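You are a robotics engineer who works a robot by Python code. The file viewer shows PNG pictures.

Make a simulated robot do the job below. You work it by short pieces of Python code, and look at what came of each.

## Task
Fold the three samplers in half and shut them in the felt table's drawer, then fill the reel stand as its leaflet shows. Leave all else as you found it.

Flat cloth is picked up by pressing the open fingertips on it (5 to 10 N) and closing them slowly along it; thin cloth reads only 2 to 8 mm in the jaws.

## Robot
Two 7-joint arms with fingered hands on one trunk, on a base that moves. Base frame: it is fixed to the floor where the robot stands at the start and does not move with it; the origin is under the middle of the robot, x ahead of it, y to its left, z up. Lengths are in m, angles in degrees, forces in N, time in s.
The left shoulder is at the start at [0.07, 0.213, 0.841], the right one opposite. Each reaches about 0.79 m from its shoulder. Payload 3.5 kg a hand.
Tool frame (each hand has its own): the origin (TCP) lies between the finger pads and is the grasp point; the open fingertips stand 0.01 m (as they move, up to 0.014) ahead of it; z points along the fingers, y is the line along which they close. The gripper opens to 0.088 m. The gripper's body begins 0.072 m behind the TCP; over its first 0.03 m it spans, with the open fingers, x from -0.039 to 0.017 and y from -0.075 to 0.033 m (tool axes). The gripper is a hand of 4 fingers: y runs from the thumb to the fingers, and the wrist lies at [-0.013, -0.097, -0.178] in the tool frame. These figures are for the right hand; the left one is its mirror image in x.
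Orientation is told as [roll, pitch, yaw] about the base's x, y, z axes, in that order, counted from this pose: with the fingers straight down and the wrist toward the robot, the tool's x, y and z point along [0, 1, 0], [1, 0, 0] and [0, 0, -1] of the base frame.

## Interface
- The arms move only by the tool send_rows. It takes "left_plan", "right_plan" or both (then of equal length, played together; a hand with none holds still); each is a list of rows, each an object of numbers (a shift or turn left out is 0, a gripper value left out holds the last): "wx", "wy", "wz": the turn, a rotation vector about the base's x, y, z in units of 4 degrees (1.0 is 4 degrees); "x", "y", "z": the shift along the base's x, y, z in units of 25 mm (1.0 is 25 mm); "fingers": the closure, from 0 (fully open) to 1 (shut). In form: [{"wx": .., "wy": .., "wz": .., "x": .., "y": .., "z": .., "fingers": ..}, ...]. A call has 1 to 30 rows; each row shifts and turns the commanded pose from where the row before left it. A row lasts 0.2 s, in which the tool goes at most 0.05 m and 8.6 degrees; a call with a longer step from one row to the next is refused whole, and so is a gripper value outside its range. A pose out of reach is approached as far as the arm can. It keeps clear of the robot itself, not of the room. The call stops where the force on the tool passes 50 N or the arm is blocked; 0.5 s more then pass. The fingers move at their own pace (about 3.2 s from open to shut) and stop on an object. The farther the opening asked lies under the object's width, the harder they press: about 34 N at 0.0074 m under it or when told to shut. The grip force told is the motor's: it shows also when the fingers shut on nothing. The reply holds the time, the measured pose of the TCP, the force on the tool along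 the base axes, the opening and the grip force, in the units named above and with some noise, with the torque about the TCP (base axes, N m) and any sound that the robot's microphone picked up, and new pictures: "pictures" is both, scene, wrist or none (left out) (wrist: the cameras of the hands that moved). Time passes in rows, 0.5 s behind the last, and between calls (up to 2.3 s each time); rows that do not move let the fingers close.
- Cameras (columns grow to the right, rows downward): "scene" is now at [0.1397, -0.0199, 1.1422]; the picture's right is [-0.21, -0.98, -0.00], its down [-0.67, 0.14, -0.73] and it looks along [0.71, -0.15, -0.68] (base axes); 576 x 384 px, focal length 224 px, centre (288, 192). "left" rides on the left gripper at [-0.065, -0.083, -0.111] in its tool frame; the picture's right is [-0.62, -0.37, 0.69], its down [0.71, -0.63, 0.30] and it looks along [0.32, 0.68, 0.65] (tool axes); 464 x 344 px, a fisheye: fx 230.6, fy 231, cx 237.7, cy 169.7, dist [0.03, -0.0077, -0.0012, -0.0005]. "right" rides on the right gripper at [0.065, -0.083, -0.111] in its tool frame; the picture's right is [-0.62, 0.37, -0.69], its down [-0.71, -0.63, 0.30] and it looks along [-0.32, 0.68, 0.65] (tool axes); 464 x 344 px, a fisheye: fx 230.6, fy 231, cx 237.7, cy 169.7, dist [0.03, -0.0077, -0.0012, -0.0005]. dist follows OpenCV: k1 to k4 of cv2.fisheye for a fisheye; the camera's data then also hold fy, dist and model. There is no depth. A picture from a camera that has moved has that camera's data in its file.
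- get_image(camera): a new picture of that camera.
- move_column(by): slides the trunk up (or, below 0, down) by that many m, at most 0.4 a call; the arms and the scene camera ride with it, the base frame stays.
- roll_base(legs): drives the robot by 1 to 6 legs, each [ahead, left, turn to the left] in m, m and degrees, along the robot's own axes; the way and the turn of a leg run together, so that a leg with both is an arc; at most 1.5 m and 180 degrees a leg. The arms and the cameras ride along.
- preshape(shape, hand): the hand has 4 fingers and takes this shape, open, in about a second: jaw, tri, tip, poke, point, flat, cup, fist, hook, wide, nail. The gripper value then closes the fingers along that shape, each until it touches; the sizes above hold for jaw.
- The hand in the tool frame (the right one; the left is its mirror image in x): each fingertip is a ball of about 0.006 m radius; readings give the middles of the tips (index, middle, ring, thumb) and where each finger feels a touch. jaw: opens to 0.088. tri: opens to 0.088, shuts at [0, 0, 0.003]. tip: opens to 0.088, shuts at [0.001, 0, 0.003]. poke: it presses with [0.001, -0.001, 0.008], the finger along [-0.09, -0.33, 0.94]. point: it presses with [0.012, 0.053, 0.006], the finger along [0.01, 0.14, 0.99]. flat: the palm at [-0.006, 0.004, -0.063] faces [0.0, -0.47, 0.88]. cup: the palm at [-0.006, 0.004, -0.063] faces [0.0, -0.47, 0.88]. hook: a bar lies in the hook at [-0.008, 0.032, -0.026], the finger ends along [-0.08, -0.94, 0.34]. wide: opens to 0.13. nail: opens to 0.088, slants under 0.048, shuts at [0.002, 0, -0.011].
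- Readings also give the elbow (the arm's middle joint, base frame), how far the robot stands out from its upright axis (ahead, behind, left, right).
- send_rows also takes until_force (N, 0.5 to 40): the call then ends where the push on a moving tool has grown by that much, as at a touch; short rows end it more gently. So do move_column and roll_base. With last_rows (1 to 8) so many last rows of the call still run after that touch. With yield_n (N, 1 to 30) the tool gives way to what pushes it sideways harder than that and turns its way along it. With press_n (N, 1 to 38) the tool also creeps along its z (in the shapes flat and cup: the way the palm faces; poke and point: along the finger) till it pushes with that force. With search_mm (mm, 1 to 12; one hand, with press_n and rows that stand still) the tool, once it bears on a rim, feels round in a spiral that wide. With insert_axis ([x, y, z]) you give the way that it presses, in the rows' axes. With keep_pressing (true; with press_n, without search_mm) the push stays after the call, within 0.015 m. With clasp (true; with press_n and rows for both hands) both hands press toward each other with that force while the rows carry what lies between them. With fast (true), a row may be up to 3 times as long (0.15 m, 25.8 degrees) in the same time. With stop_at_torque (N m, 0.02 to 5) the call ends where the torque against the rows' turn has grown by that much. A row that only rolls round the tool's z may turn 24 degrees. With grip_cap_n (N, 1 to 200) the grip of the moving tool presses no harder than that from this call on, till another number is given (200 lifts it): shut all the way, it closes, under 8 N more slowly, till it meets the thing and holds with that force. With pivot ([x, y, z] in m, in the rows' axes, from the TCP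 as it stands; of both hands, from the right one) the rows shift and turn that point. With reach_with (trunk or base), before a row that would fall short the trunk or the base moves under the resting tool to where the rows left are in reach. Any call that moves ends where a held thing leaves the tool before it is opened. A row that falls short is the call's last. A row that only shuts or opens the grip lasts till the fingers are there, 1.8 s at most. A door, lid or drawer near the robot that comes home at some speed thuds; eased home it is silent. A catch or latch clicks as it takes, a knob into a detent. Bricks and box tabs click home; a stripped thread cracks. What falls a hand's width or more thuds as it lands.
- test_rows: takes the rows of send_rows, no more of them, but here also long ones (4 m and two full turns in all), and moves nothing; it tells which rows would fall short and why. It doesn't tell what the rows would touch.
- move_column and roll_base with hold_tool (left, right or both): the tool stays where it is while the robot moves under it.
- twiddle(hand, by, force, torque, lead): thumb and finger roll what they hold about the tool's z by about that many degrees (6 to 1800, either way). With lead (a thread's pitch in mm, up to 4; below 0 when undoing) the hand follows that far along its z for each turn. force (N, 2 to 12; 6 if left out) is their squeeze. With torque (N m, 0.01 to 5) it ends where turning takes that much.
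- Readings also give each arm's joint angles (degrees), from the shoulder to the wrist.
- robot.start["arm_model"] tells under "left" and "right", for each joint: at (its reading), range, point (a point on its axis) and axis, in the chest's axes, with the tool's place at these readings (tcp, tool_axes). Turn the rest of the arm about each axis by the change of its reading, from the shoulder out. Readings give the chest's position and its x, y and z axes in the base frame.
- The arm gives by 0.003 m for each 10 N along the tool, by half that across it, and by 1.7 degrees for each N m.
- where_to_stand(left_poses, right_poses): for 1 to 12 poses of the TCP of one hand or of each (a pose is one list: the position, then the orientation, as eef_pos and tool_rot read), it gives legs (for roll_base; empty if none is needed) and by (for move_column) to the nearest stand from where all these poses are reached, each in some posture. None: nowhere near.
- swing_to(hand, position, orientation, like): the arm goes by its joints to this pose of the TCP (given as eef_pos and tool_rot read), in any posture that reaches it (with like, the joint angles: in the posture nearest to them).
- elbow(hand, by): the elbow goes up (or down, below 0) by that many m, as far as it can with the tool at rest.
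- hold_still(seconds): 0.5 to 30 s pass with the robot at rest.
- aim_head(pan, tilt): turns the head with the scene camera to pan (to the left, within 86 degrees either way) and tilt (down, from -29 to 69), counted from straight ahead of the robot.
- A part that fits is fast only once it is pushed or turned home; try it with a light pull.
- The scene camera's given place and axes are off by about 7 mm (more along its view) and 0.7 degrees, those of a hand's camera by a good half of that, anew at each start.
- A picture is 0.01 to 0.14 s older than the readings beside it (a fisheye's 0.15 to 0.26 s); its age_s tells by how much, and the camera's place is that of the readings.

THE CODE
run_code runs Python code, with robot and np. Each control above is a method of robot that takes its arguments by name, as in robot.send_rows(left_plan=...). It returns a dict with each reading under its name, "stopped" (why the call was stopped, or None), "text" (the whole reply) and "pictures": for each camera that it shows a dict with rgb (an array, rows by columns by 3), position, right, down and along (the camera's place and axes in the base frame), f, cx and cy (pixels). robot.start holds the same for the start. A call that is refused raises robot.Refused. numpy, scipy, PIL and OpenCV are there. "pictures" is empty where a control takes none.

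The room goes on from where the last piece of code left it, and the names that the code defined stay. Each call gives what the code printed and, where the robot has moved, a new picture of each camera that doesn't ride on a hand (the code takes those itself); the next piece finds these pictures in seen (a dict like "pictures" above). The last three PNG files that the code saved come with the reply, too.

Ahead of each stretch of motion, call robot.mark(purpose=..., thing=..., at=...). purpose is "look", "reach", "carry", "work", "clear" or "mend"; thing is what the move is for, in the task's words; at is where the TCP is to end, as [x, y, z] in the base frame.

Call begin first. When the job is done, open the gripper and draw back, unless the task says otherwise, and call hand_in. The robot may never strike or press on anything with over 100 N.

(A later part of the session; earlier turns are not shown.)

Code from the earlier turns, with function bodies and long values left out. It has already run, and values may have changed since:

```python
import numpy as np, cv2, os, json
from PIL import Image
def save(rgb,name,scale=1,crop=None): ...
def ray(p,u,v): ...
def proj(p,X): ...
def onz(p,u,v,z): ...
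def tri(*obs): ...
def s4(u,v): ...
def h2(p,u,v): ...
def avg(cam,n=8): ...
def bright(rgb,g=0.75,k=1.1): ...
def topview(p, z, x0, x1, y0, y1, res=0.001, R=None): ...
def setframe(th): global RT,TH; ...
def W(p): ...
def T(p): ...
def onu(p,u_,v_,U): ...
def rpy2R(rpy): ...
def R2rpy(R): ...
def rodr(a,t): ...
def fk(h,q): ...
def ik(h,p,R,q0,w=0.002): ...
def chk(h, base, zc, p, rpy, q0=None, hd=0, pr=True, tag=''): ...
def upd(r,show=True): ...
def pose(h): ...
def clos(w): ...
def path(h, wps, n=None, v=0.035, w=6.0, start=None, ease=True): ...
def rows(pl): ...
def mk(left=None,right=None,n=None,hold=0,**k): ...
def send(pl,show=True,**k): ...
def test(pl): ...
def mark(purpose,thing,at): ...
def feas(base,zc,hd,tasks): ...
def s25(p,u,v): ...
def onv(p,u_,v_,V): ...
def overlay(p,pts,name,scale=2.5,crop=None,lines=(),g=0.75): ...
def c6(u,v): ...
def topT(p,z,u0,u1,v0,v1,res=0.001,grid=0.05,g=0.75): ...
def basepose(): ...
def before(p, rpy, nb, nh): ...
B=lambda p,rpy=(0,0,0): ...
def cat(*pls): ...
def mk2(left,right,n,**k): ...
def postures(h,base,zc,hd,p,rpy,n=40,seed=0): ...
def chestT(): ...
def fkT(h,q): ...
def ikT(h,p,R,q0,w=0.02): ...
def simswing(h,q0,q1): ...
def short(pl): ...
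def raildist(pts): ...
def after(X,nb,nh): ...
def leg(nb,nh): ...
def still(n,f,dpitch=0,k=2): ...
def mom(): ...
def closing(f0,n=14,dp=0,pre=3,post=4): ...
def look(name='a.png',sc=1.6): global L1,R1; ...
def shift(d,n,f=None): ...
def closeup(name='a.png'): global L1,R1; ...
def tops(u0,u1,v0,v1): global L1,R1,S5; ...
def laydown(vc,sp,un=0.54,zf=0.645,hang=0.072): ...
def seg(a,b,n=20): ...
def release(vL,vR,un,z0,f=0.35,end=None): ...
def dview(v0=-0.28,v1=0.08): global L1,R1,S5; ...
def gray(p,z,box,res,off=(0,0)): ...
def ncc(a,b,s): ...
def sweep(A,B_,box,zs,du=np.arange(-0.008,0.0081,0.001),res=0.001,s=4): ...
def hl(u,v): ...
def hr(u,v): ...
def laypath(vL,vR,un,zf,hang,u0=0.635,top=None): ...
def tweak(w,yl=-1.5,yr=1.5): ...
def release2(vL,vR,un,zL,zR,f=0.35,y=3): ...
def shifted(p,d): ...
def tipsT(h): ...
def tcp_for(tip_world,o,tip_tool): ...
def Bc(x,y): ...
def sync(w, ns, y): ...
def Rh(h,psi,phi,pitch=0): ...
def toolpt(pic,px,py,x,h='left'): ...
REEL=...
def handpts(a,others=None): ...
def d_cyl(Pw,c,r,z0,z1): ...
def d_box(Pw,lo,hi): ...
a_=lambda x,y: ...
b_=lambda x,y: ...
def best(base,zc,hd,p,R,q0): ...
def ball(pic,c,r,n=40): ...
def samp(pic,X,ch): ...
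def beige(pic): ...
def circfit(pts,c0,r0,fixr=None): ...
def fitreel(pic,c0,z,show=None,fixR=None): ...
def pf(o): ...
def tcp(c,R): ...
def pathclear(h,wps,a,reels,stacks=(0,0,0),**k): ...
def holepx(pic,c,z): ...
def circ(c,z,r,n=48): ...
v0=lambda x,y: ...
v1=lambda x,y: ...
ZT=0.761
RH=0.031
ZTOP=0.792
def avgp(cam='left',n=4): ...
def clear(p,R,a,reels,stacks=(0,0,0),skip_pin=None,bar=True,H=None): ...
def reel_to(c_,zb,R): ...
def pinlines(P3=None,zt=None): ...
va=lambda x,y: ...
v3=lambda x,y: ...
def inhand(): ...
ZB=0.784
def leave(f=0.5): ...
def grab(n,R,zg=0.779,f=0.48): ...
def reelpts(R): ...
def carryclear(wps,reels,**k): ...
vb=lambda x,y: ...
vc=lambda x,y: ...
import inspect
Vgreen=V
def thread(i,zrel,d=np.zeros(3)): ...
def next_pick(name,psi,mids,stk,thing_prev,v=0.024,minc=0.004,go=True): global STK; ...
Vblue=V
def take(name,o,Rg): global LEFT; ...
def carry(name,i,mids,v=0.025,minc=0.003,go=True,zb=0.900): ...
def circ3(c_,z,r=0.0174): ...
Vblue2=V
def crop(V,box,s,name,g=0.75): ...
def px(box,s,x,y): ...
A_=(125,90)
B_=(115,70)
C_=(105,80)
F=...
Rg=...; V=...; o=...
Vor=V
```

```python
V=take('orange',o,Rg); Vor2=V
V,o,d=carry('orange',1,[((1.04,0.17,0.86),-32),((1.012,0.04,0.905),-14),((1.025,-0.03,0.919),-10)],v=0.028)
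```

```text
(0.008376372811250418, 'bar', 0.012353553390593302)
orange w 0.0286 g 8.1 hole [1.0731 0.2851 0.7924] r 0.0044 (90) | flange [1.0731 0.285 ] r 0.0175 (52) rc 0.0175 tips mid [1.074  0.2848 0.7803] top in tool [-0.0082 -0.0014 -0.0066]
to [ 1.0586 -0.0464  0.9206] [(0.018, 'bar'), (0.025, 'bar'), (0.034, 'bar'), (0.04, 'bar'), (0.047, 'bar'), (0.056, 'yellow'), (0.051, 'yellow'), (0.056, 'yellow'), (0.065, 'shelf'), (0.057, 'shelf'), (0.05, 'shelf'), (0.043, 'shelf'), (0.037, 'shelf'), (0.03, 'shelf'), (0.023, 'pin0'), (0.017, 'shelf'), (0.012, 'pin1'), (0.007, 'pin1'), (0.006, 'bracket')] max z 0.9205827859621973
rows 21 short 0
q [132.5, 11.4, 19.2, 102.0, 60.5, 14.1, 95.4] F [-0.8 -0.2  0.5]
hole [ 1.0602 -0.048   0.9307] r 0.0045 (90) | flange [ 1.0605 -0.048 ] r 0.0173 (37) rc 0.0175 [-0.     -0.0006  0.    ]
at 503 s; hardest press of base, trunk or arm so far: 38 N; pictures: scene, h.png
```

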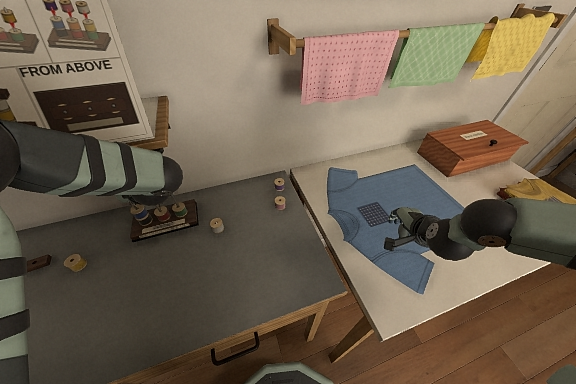

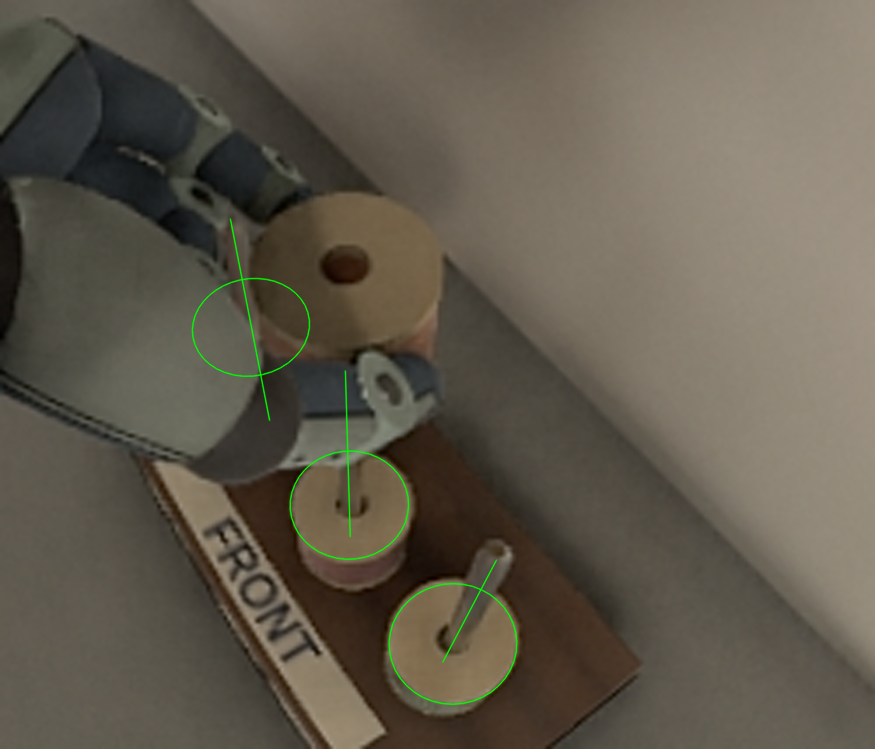

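```python
r,V=thread(1,ZB+RH+0.015,d)
next_pick('yellow',-15,[((1.008,-0.03,0.887),-10),((0.985,0.09,0.865),-13)],[2,2,1],'orange reel',go=False)
```

```text
stopped None rows 16 F [-0.7 -0.2  0.8] w 0.0296 tcp [ 1.058  -0.0462  0.85  ]
hole [ 1.0582 -0.0483  0.8604] r 0.0046 (61) | flange [ 1.0582 -0.0486] r 0.0175 (42) rc 0.0174 [-0.0006 -0.0007  0.    ]
hover [0.9789 0.1763 0.8205] [(0.006, 'stack1'), (0.014, 'pin0'), (0.022, 'pin0'), (0.034, 'pin0'), (0.039, 'pin0'), (0.047, 'pin0'), (0.056, 'stack0'), (0.056, 'stack0'), (0.062, 'stack0'), (0.072, 'stack0'), (0.07, 'yellow'), (0.057, 'yellow'), (0.046, 'yellow'), (0.036, 'yellow'), (0.027, 'yellow'), (0.022, 'yellow')]
at grasp (0.043546685345744865, 'bar', 0.012353553390593302)
rows 18 short 0
at 506 s; hardest press of base, trunk or arm so far: 38 N; pictures: scene, h.png
```

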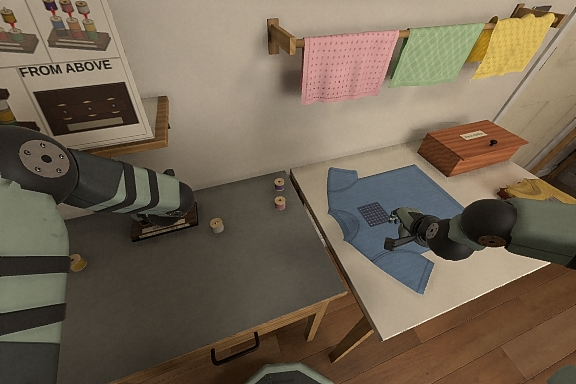

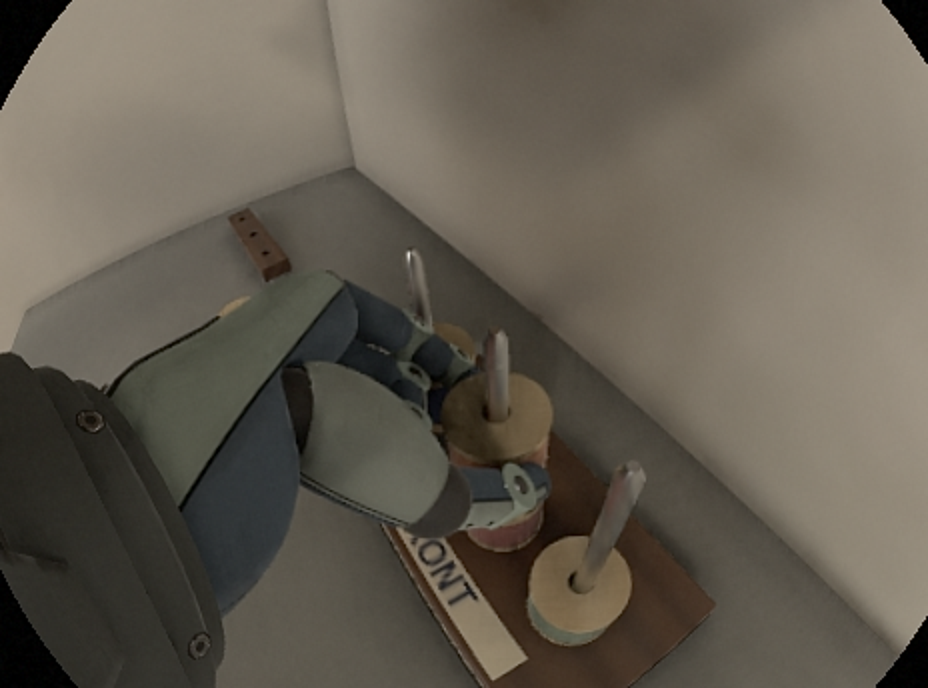

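```python
V,o,Rg=next_pick('yellow',-15,[((1.008,-0.03,0.887),-10),((0.985,0.09,0.865),-13)],[2,2,1],'orange reel')
Vye=V
```

```text
hover [0.9789 0.1763 0.8205] [(0.006, 'stack1'), (0.014, 'pin0'), (0.022, 'pin0'), (0.034, 'pin0'), (0.039, 'pin0'), (0.047, 'pin0'), (0.056, 'stack0'), (0.056, 'stack0'), (0.062, 'stack0'), (0.072, 'stack0'), (0.07, 'yellow'), (0.057, 'yellow'), (0.046, 'yellow'), (0.036, 'yellow'), (0.027, 'yellow'), (0.022, 'yellow')]
at grasp (0.043546685345744865, 'bar', 0.012353553390593302)
rows 18 short 0
heard None q [142.2, 46.6, -18.4, 114.0, 15.9, 44.6, 52.7]
hole [0.9797 0.1752 0.792 ] r 0.0044 (75) | flange [0.9798 0.1752] r 0.0174 (47) rc 0.0175 (np.float64(0.9812449212781168), np.float64(0.17569225342736725))
at 512 s; hardest press of base, trunk or arm so far: 38 N; pictures: scene, h.png, f.png
```

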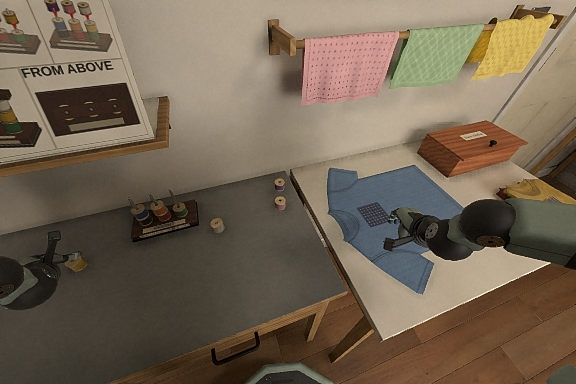

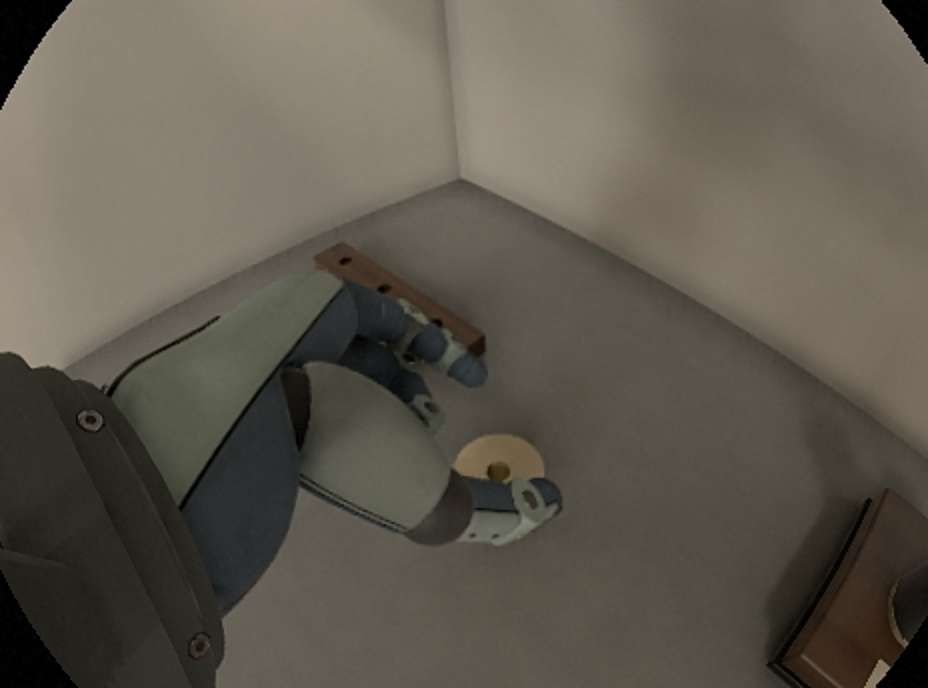

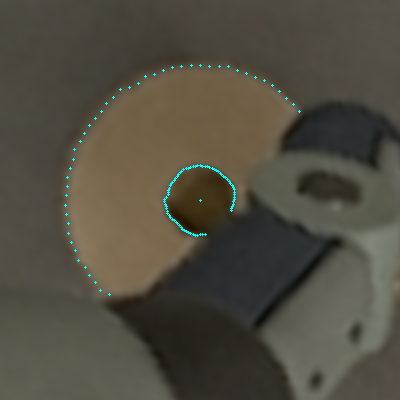

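```python
V=take('yellow',o,Rg); Vye2=V
V,o,d=carry('yellow',2,[((0.995,0.08,0.875),-13),((1.008,-0.02,0.912),-10),((1.025,-0.08,0.919),-10)],v=0.028)
```

```text
(0.04412812404939133, 'bar', 0.012353553390593302)
yellow w 0.0300 g 7.9 hole [0.9773 0.1735 0.7923] r 0.0045 (90) | flange [0.9774 0.1734] r 0.0174 (50) rc 0.0174 tips mid [0.9791 0.1743 0.7788] top in tool [-0.0084 -0.002  -0.0077]
to [ 1.0596 -0.0973  0.9196] [(0.053, 'bar'), (0.062, 'bar'), (0.075, 'bar'), (0.094, 'stand'), (0.08, 'stand'), (0.07, 'stand'), (0.066, 'stack0'), (0.051, 'stack0'), (0.043, 'stack0'), (0.038, 'pin0'), (0.031, 'shelf'), (0.025, 'shelf'), (0.02, 'shelf'), (0.016, 'shelf'), (0.012, 'pin2'), (0.007, 'pin2'), (0.016, 'pin2')] max z 0.9196377214735391
rows 19 short 0
q [129.5, 5.8, 24.5, 97.6, 64.6, 9.7, 98.0] F [-0.9 -0.2  0.6]
hole [ 1.0592 -0.0993  0.9314] r 0.0045 (90) | flange [ 1.0593 -0.0992] r 0.0174 (40) rc 0.0174 [-0.0004 -0.0003  0.    ]
at 520 s; hardest press of base, trunk or arm so far: 38 N; pictures: scene, h.png
```

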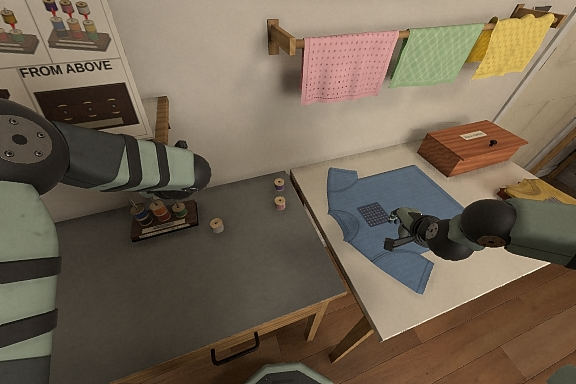

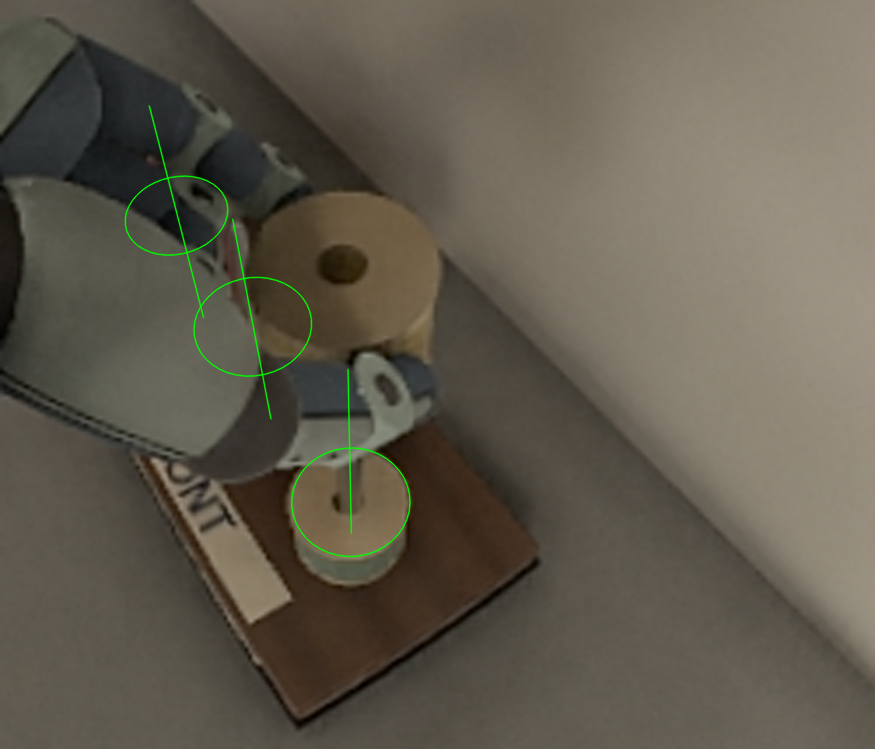

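```python
r,V=thread(2,ZB+RH+0.015,d)
next_pick('purple',-60,[((1.02,-0.13,0.884),-14),((1.035,-0.26,0.875),-38),((1.078,-0.40,0.845),-58)],[2,2,2],'yellow reel',go=False,v=0.028)
```

```text
stopped None rows 17 F [-1.2 -0.9  0.9] w 0.0299 tcp [ 1.0603 -0.0969  0.8492]
hole [ 1.0503 -0.0886  0.8606] r 0.0111 (31) | flange [ 1.05   -0.0908] r 0.0165 (11) rc 0.0150 [-0.0103  0.0093  0.    ]
hover [ 1.0895 -0.4304  0.8205] [(0.005, 'stack2'), (0.013, 'pin1'), (0.02, 'pin2'), (0.021, 'pin2'), (0.032, 'pin2'), (0.048, 'pin2'), (0.067, 'pin2'), (0.082, 'white'), (0.081, 'white'), (0.085, 'white'), (0.093, 'white'), (0.083, 'pink'), (0.071, 'pink'), (0.062, 'pink'), (0.055, 'purple'), (0.042, 'purple'), (0.028, 'purple'), (0.022, 'purple')]
at grasp (0.016505767601410093, 'pink', 0.012353553390593302)
rows 20 short 0
at 524 s; hardest press of base, trunk or arm so far: 38 N; pictures: scene, h.png
```

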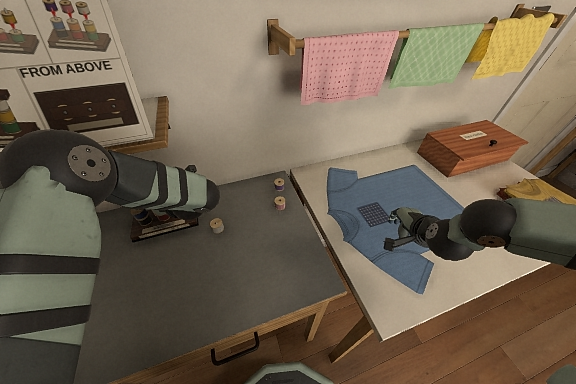

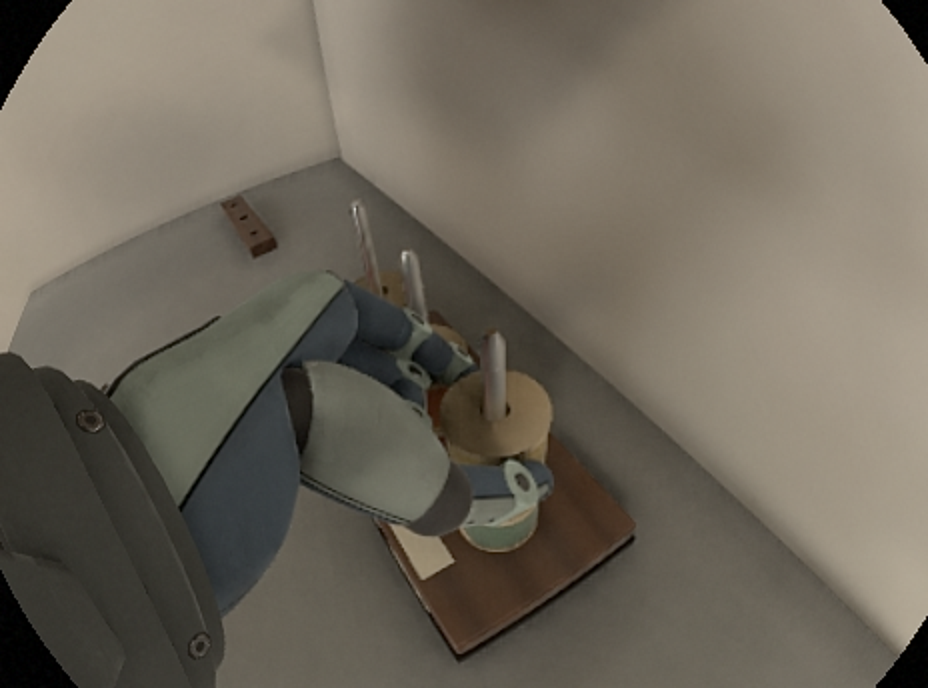

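```python
V,o,Rg=next_pick('purple',-60,[((1.02,-0.13,0.884),-14),((1.035,-0.26,0.875),-38),((1.078,-0.40,0.845),-58)],[2,2,2],'yellow reel',v=0.028)
Vpu=V
op=fitreel(V,REEL['pink'],ZTOP); print('pink',pf(op),REEL['pink'])
```

```text
hover [ 1.0895 -0.4304  0.8205] [(0.005, 'stack2'), (0.013, 'pin1'), (0.02, 'pin2'), (0.021, 'pin2'), (0.032, 'pin2'), (0.048, 'pin2'), (0.067, 'pin2'), (0.082, 'white'), (0.081, 'white'), (0.085, 'white'), (0.093, 'white'), (0.083, 'pink'), (0.071, 'pink'), (0.062, 'pink'), (0.055, 'purple'), (0.042, 'purple'), (0.028, 'purple'), (0.022, 'purple')]
at grasp (0.016505767601410093, 'pink', 0.012353553390593302)
rows 20 short 0
heard None q [102.0, -15.8, 28.9, 54.0, 32.4, 12.9, 56.3]
hole [ 1.0895 -0.4343  0.792 ] r 0.0044 (90) | flange [ 1.0894 -0.4344] r 0.0175 (51) rc 0.0175 (1.0907, -0.4325)
pink hole [ 1.0057 -0.4108  0.792 ] r 0.0047 (59) | flange [ 1.0058 -0.411 ] r 0.0178 (35) rc 0.0178 (1.006, -0.409)
at 530 s; hardest press of base, trunk or arm so far: 38 N; pictures: scene, h.png, f.png
```

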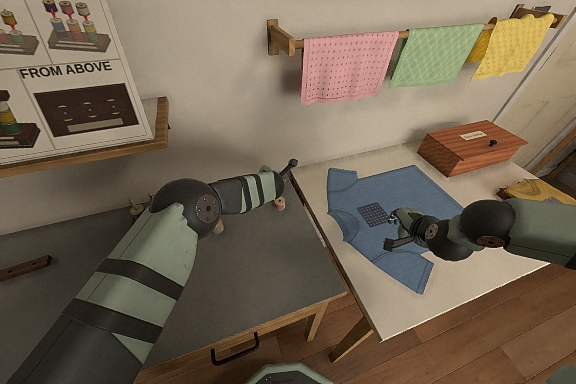

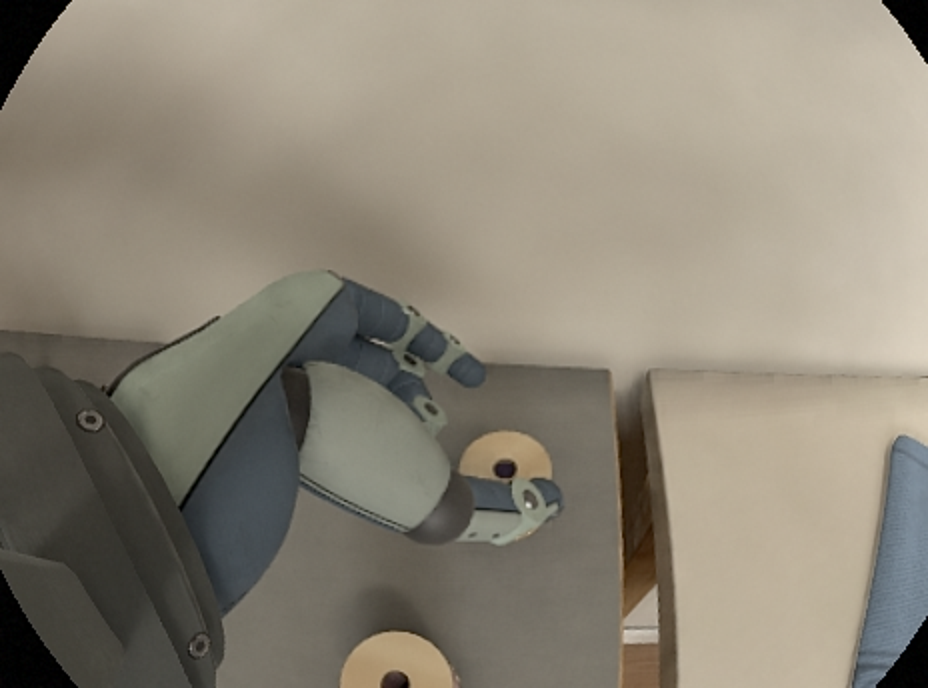

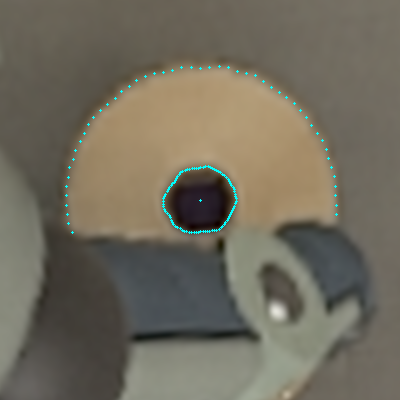

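```python
REEL['pink']=(1.0055,-0.4108)
V=take('purple',o,Rg)
V,o,d=carry('purple',0,[((1.05,-0.32,0.865),-45),((1.012,-0.17,0.902),-20),((1.008,-0.06,0.916),-10),((1.028,-0.002,0.92),-10)],v=0.03)
```

```text
(0.016017711607013582, 'pink', 0.012353553390593302)
purple w 0.0302 g 8.1 hole [ 1.088  -0.4342  0.7919] r 0.0044 (90) | flange [ 1.0879 -0.4343] r 0.0175 (53) rc 0.0174 tips mid [ 1.089  -0.4345  0.7797] top in tool [-0.0081 -0.0015 -0.0068]
to [1.0586 0.0059 0.9204] [(0.026, 'pink'), (0.041, 'pink'), (0.049, 'pink'), (0.046, 'pink'), (0.049, 'pink'), (0.059, 'pink'), (0.076, 'pink'), (0.094, 'pink'), (0.089, 'white'), (0.085, 'white'), (0.08, 'white'), (0.082, 'white'), (0.069, 'pin2'), (0.052, 'pin2'), (0.038, 'pin2'), (0.034, 'pin2'), (0.028, 'shelf'), (0.024, 'shelf'), (0.021, 'shelf'), (0.016, 'shelf'), (0.011, 'pin0'), (0.007, 'pin0'), (0.014, 'shelf')] max z 0.9204318178474256
rows 25 short 0
q [134.6, 22.1, 17.8, 104.4, 59.2, 20.8, 87.8] F [-0.7 -0.1  0.6]
hole [1.0598 0.0055 0.9314] r 0.0045 (90) | flange [1.0598 0.0055] r 0.0174 (26) rc 0.0174 [ 0.0005 -0.0002  0.    ]
at 538 s; hardest press of base, trunk or arm so far: 38 N; pictures: scene, h.png
```

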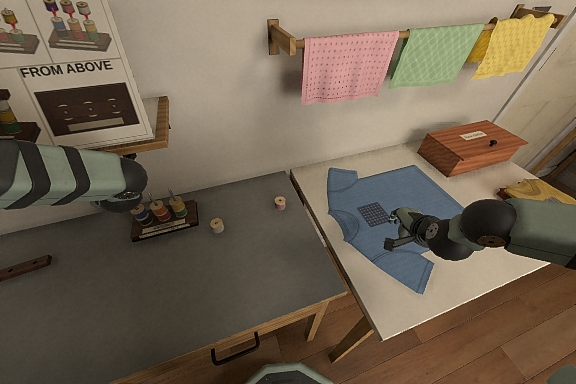

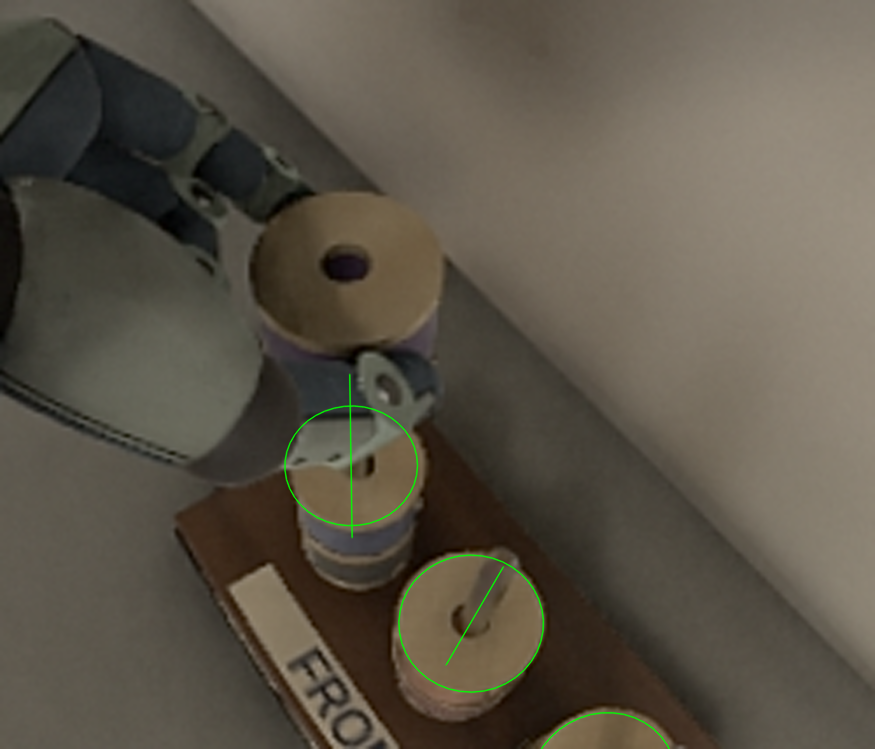

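```python
r,V=thread(0,ZB+2*RH+0.002,d)
next_pick('pink',-60,[((1.008,-0.03,0.90),-10),((0.995,-0.17,0.885),-22),((0.995,-0.32,0.858),-48)],[3,2,2],'purple reel',go=False,v=0.03)
```

```text
stopped None rows 13 F [-0.9 -0.2  0.7] w 0.0302 tcp [1.0582 0.0058 0.8678]
hole [ 1.1238 -0.0397  0.8784] r 0.0748 (22) | flange [ 1.124  -0.0407] r 0.0166 (8) rc 0.0164 [ 0.0651 -0.0444  0.    ]
hover [ 1.0043 -0.4087  0.8205] [(0.002, 'stack0'), (0.012, 'stack0'), (0.02, 'stack0'), (0.029, 'stack0'), (0.039, 'stack0'), (0.04, 'pin1'), (0.044, 'pin2'), (0.043, 'pin2'), (0.053, 'pin2'), (0.066, 'stack2'), (0.081, 'white'), (0.078, 'white'), (0.074, 'white'), (0.074, 'white'), (0.08, 'white'), (0.07, 'pink'), (0.052, 'pink'), (0.036, 'pink'), (0.026, 'pink'), (0.022, 'pink')]
at grasp (0.11526068315487431, 'white', 0.012353553390593302)
rows 22 short 0
at 541 s; hardest press of base, trunk or arm so far: 38 N; pictures: scene, h.png
```

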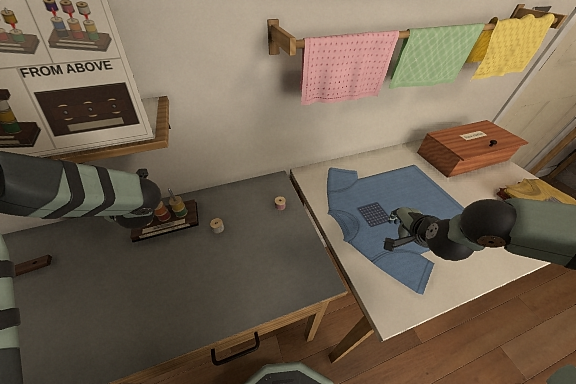

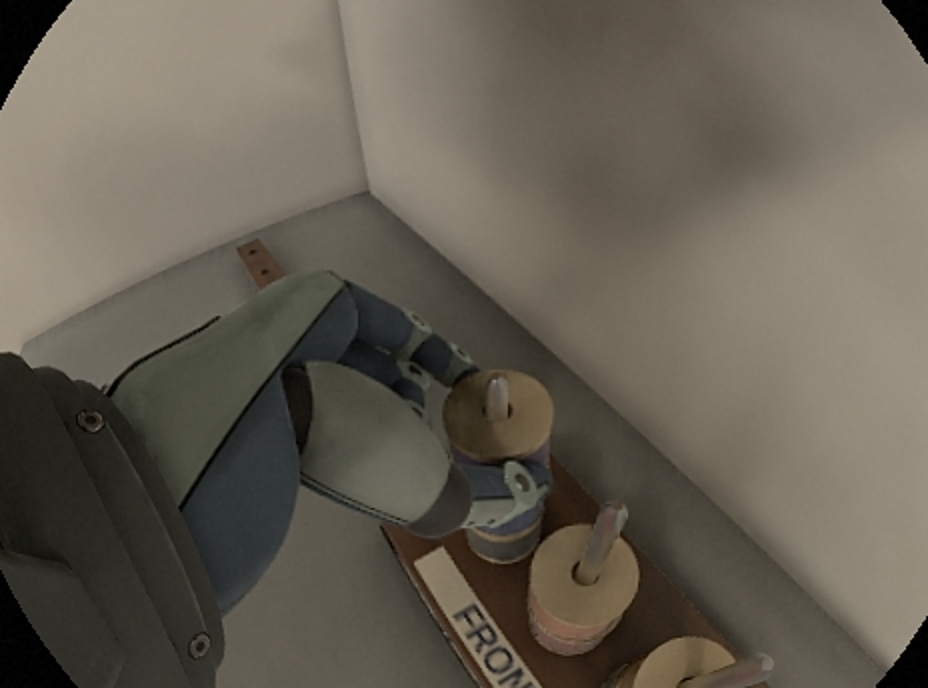

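```python
Vpu3=V
V,o,Rg=next_pick('pink',-55,[((1.008,-0.03,0.90),-10),((0.995,-0.17,0.885),-22),((0.995,-0.32,0.858),-45)],[3,2,2],'purple reel',v=0.03,minc=0.001)
```

```text
hover [ 1.0041 -0.4088  0.8205] [(0.002, 'stack0'), (0.012, 'stack0'), (0.02, 'stack0'), (0.029, 'stack0'), (0.039, 'stack0'), (0.04, 'pin1'), (0.044, 'pin2'), (0.043, 'pin2'), (0.053, 'pin2'), (0.066, 'stack2'), (0.081, 'white'), (0.078, 'white'), (0.074, 'white'), (0.074, 'white'), (0.08, 'white'), (0.069, 'pink'), (0.051, 'pink'), (0.036, 'pink'), (0.026, 'pink'), (0.022, 'pink')]
at grasp (0.11729794006752382, 'white', 0.012353553390593302)
rows 22 short 0
heard None q [110.1, -13.4, 40.0, 80.3, 50.2, 26.6, 72.7]
hole [ 1.0038 -0.41    0.792 ] r 0.0044 (75) | flange [ 1.0038 -0.4101] r 0.0174 (46) rc 0.0175 (1.0055, -0.4108)
at 547 s; hardest press of base, trunk or arm so far: 38 N; pictures: scene, h.png, f.png
```

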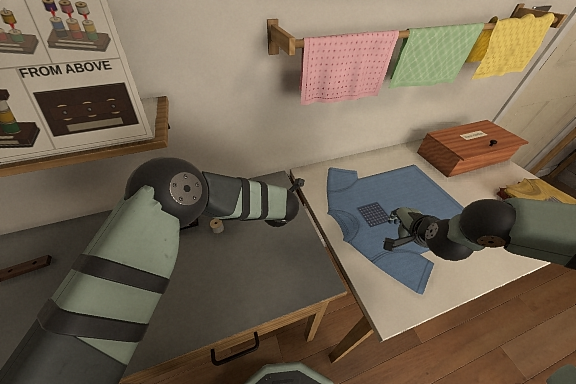

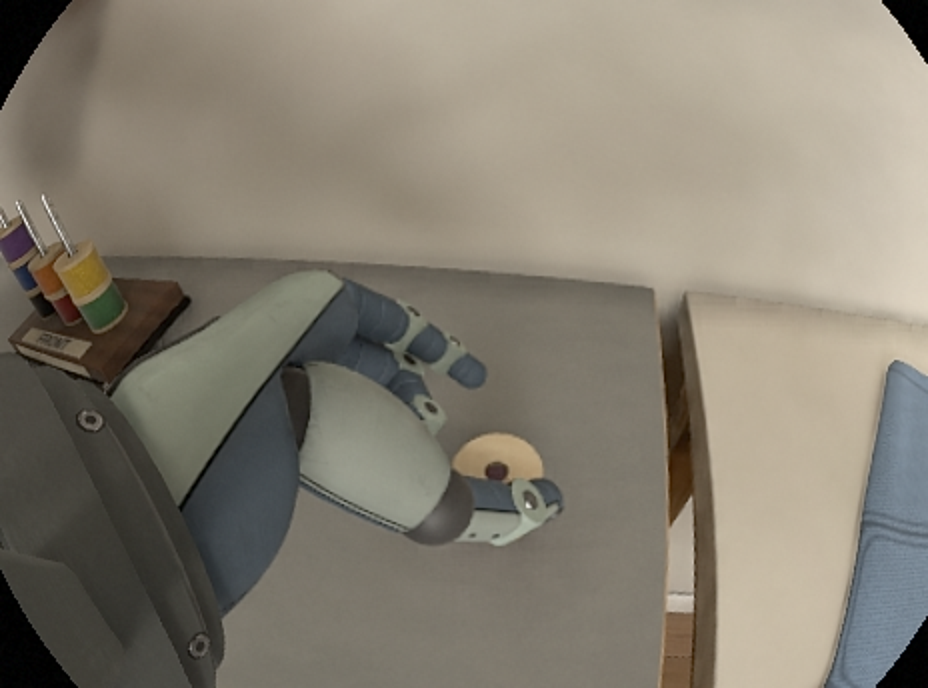

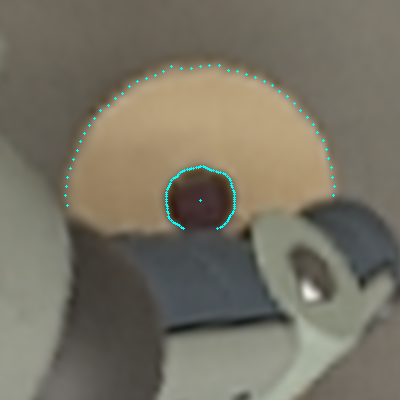

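```python
V=take('pink',o,Rg)
V,o,d=carry('pink',1,[((1.0,-0.30,0.868),-40),((1.005,-0.16,0.908),-16),((1.026,-0.065,0.92),-10)],v=0.03)
```

```text
(0.11651081629066655, 'white', 0.012353553390593302)
pink w 0.0290 g 8.0 hole [ 1.0028 -0.4112  0.7923] r 0.0045 (90) | flange [ 1.0028 -0.4112] r 0.0174 (52) rc 0.0175 tips mid [ 1.003  -0.4107  0.7795] top in tool [-0.0096 -0.0016 -0.0054]
to [ 1.0569 -0.0459  0.9204] [(0.118, 'white'), (0.124, 'white'), (0.125, 'white'), (0.116, 'white'), (0.103, 'white'), (0.089, 'white'), (0.081, 'white'), (0.08, 'white'), (0.077, 'white'), (0.08, 'white'), (0.085, 'pin2'), (0.067, 'pin2'), (0.05, 'pin2'), (0.038, 'pin2'), (0.024, 'pin2'), (0.016, 'shelf'), (0.012, 'pin1'), (0.007, 'pin1'), (0.007, 'bracket')] max z 0.9203940646161657
rows 21 short 0
q [132.3, 12.6, 20.5, 102.4, 61.7, 15.0, 95.0] F [-0.7 -0.1  0.6]
hole [ 1.0607 -0.0477  0.931 ] r 0.0045 (89) | flange [ 1.0606 -0.0481] r 0.0177 (37) rc 0.0174 [0.0001 0.0002 0.    ]
at 555 s; hardest press of base, trunk or arm so far: 38 N; pictures: scene, h.png
```

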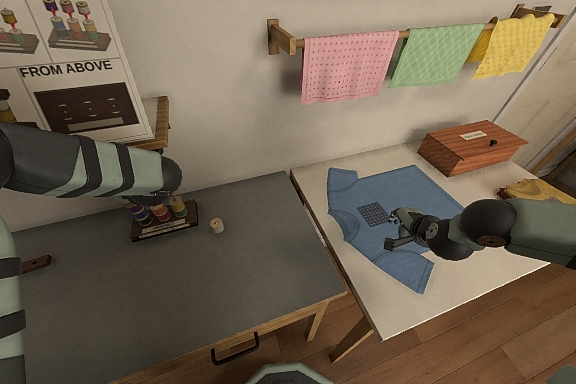

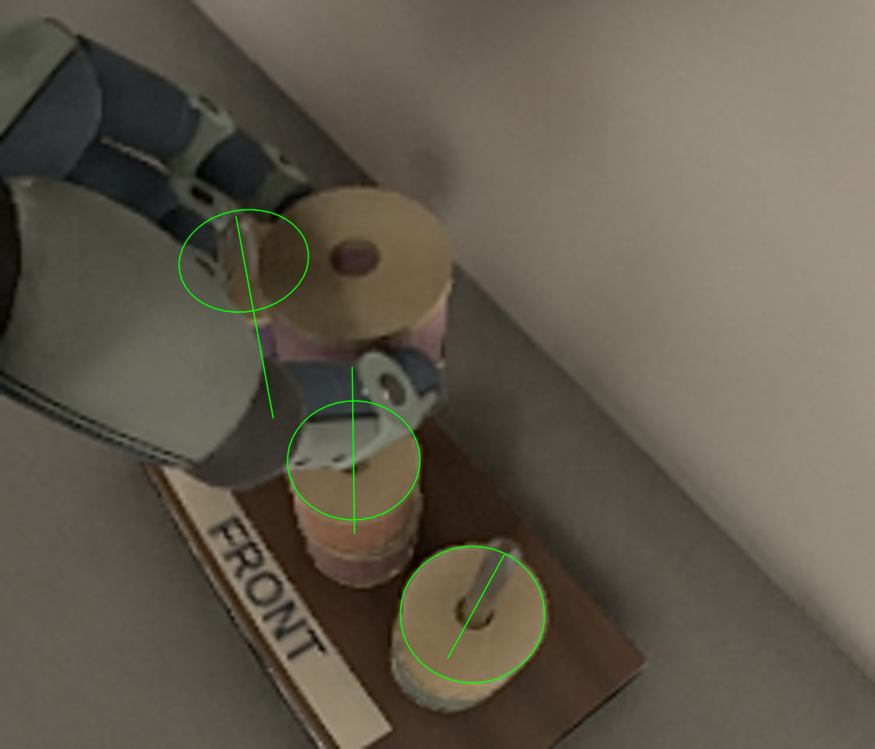

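```python
r,V=thread(1,ZB+2*RH+0.014,d)
next_pick('white',-45,[((1.003,-0.085,0.902),-14),((0.975,-0.165,0.858),-36)],[3,3,2],'pink reel',go=False,v=0.026)
```

```text
stopped None rows 11 F [-0.8 -0.3  0.6] w 0.0302 tcp [ 1.0562 -0.0458  0.88  ]
hole [ 1.059  -0.0482  0.8906] r 0.0046 (82) | flange [ 1.059  -0.0484] r 0.0175 (52) rc 0.0174 [ 0.0002 -0.0004  0.    ]
hover [ 0.9758 -0.1972  0.8205] [(0.006, 'stack1'), (0.016, 'pin0'), (0.024, 'stack1'), (0.028, 'stack1'), (0.037, 'stack1'), (0.048, 'stack1'), (0.053, 'stack2'), (0.053, 'stack2'), (0.057, 'white'), (0.042, 'white'), (0.028, 'white'), (0.022, 'white')]
at grasp (0.029292571015822798, 'stand', 0.012353553390593302)
rows 14 short 0
at 557 s; hardest press of base, trunk or arm so far: 38 N; pictures: scene, h.png
```

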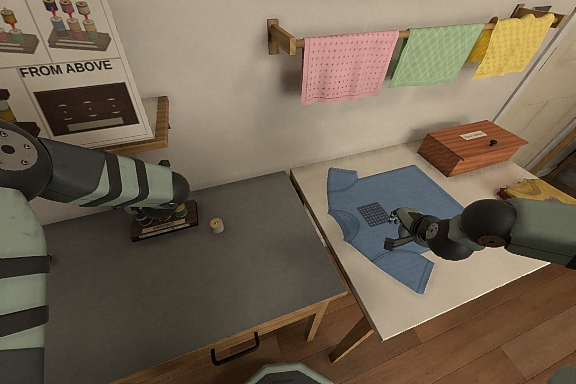

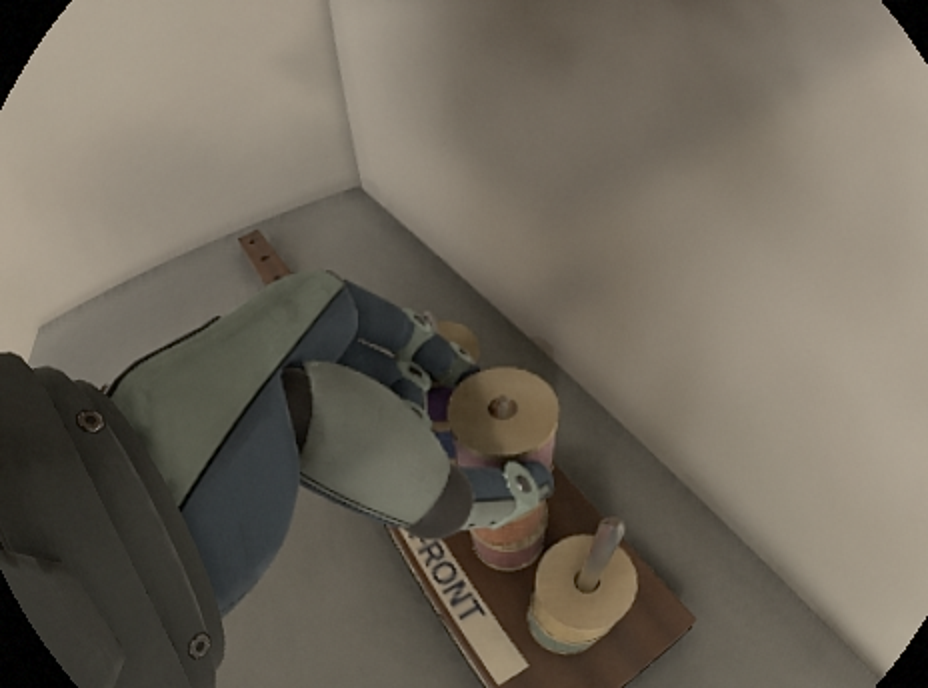

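```python
Vpk=V
V,o,Rg=next_pick('white',-42,[((1.003,-0.085,0.902),-14),((0.975,-0.165,0.858),-34)],[3,3,2],'pink reel',v=0.026)
Vwh=V
```

```text
hover [ 0.9758 -0.1973  0.8205] [(0.006, 'stack1'), (0.016, 'pin0'), (0.024, 'stack1'), (0.028, 'stack1'), (0.037, 'stack1'), (0.048, 'stack1'), (0.053, 'stack2'), (0.053, 'stack2'), (0.057, 'white'), (0.042, 'white'), (0.028, 'white'), (0.022, 'white')]
at grasp (0.029257320157184515, 'stand', 0.012353553390593302)
rows 14 short 0
heard None q [120.9, 2.2, 26.5, 116.8, 54.7, 40.9, 97.3]
hole [ 0.9782 -0.2003  0.792 ] r 0.0045 (84) | flange [ 0.9784 -0.2004] r 0.0175 (50) rc 0.0176 (0.9776, -0.199)
at 562 s; hardest press of base, trunk or arm so far: 38 N; pictures: scene, h.png, f.png
```

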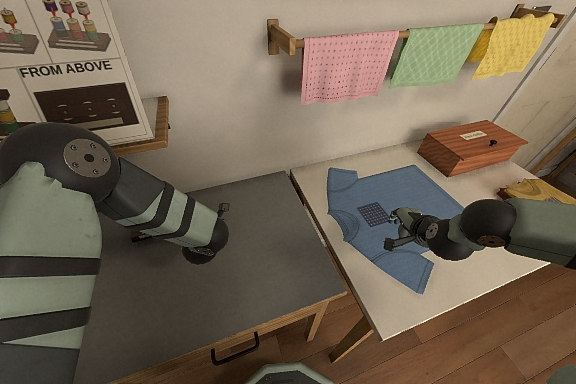

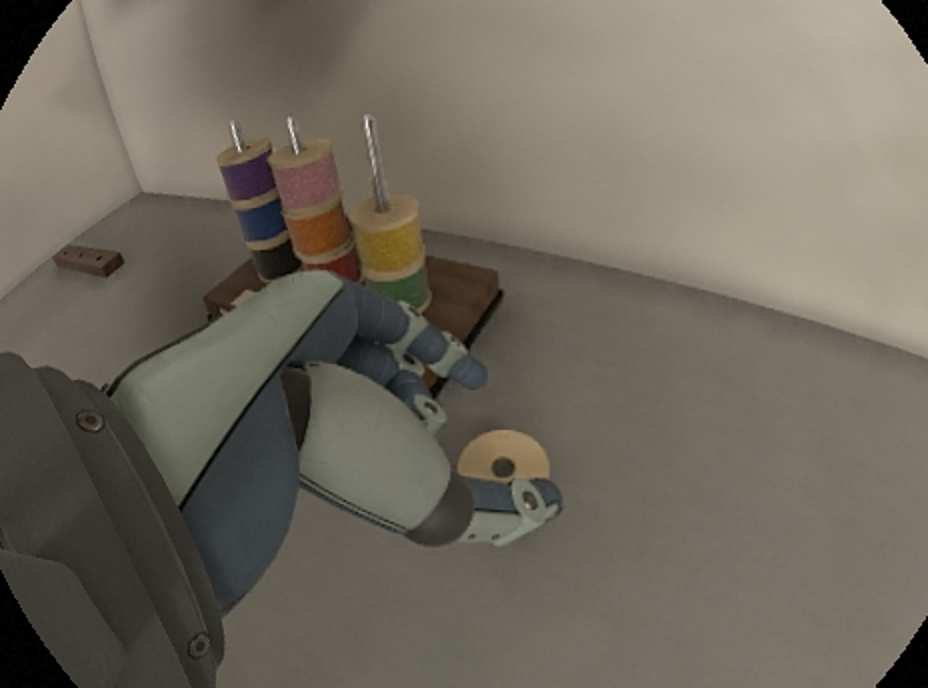

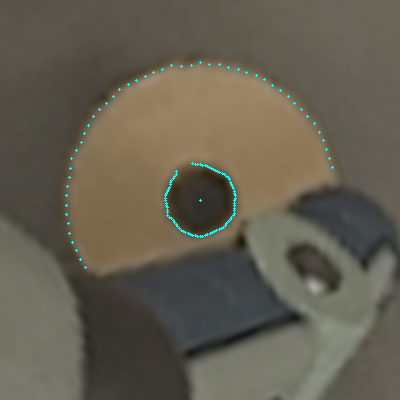

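```python
V=take('white',o,Rg); Vwh2=V
V,o,d=carry('white',2,[((0.992,-0.17,0.872),-28),((1.026,-0.122,0.918),-12)],v=0.026)
```

```text
(0.03021137038987472, 'stand', 0.012353553390593302)
white w 0.0298 g 8.4 hole [ 0.9764 -0.201   0.7921] r 0.0045 (90) | flange [ 0.9763 -0.2012] r 0.0175 (52) rc 0.0174 tips mid [ 0.9764 -0.2002  0.779 ] top in tool [-0.0095 -0.0021 -0.0064]
to [ 1.058  -0.097   0.9197] [(0.034, 'stand'), (0.044, 'stand'), (0.055, 'stand'), (0.059, 'stand'), (0.058, 'stack2'), (0.054, 'pin2'), (0.039, 'pin2'), (0.029, 'pin2'), (0.009, 'pin2'), (0.008, 'pin2'), (0.016, 'pin2')] max z 0.9197066641206761
rows 13 short 0
q [129.2, 6.4, 25.8, 97.7, 66.2, 10.7, 97.9] F [-0.7 -0.2  0.6]
hole [ 1.06   -0.0998  0.9314] r 0.0045 (90) | flange [ 1.0602 -0.0997] r 0.0174 (36) rc 0.0176 [ 0.0004 -0.0002  0.    ]
at 567 s; hardest press of base, trunk or arm so far: 38 N; pictures: scene, h.png
```

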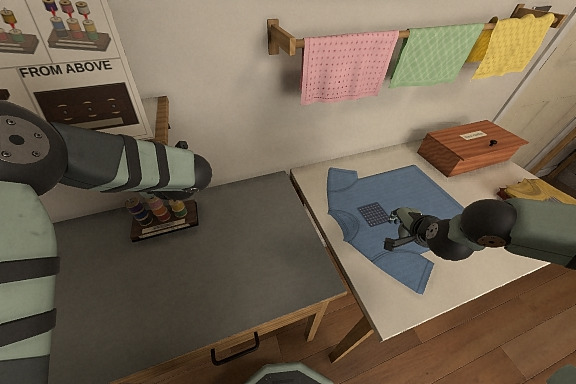

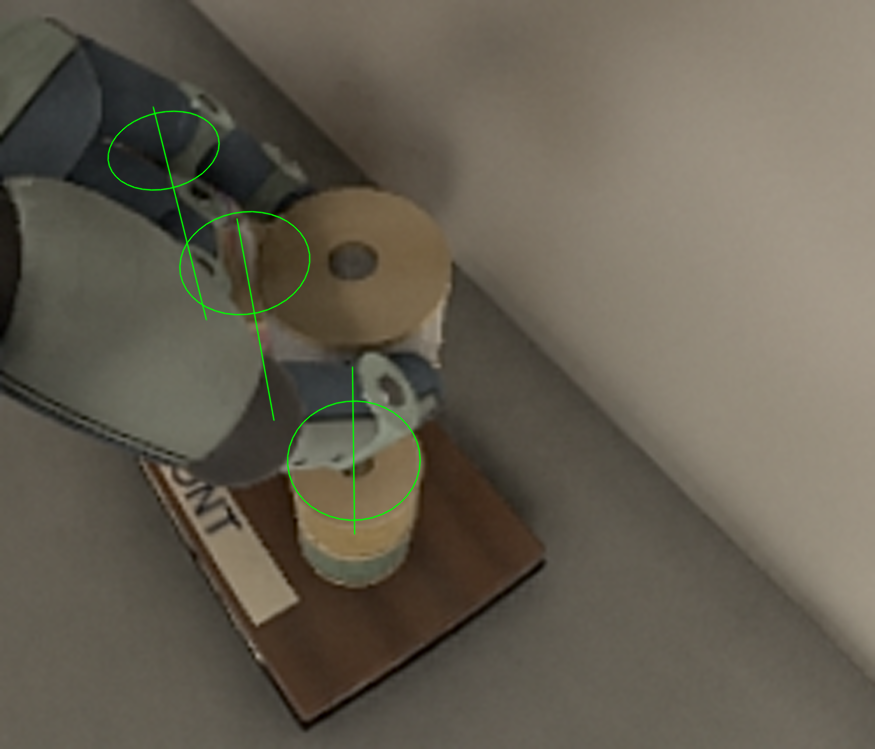

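```python
r,V=thread(2,ZB+2*RH+0.014,d); Vwh3=V
crop(Vor,(120,250,280,344),6,'a.png'); crop(Vor2,(120,230,300,344),6,'b.png')
```

```text
stopped None rows 11 F [-0.7 -0.1  0.6] w 0.0304 tcp [ 1.0578 -0.0975  0.8796]
hole [ 1.0599 -0.0999  0.8909] r 0.0046 (88) | flange [ 1.0602 -0.0998] r 0.0174 (40) rc 0.0176 [ 0.0004 -0.      0.    ]
at 570 s; hardest press of base, trunk or arm so far: 38 N; pictures: scene, h.png, a.png, b.png
```

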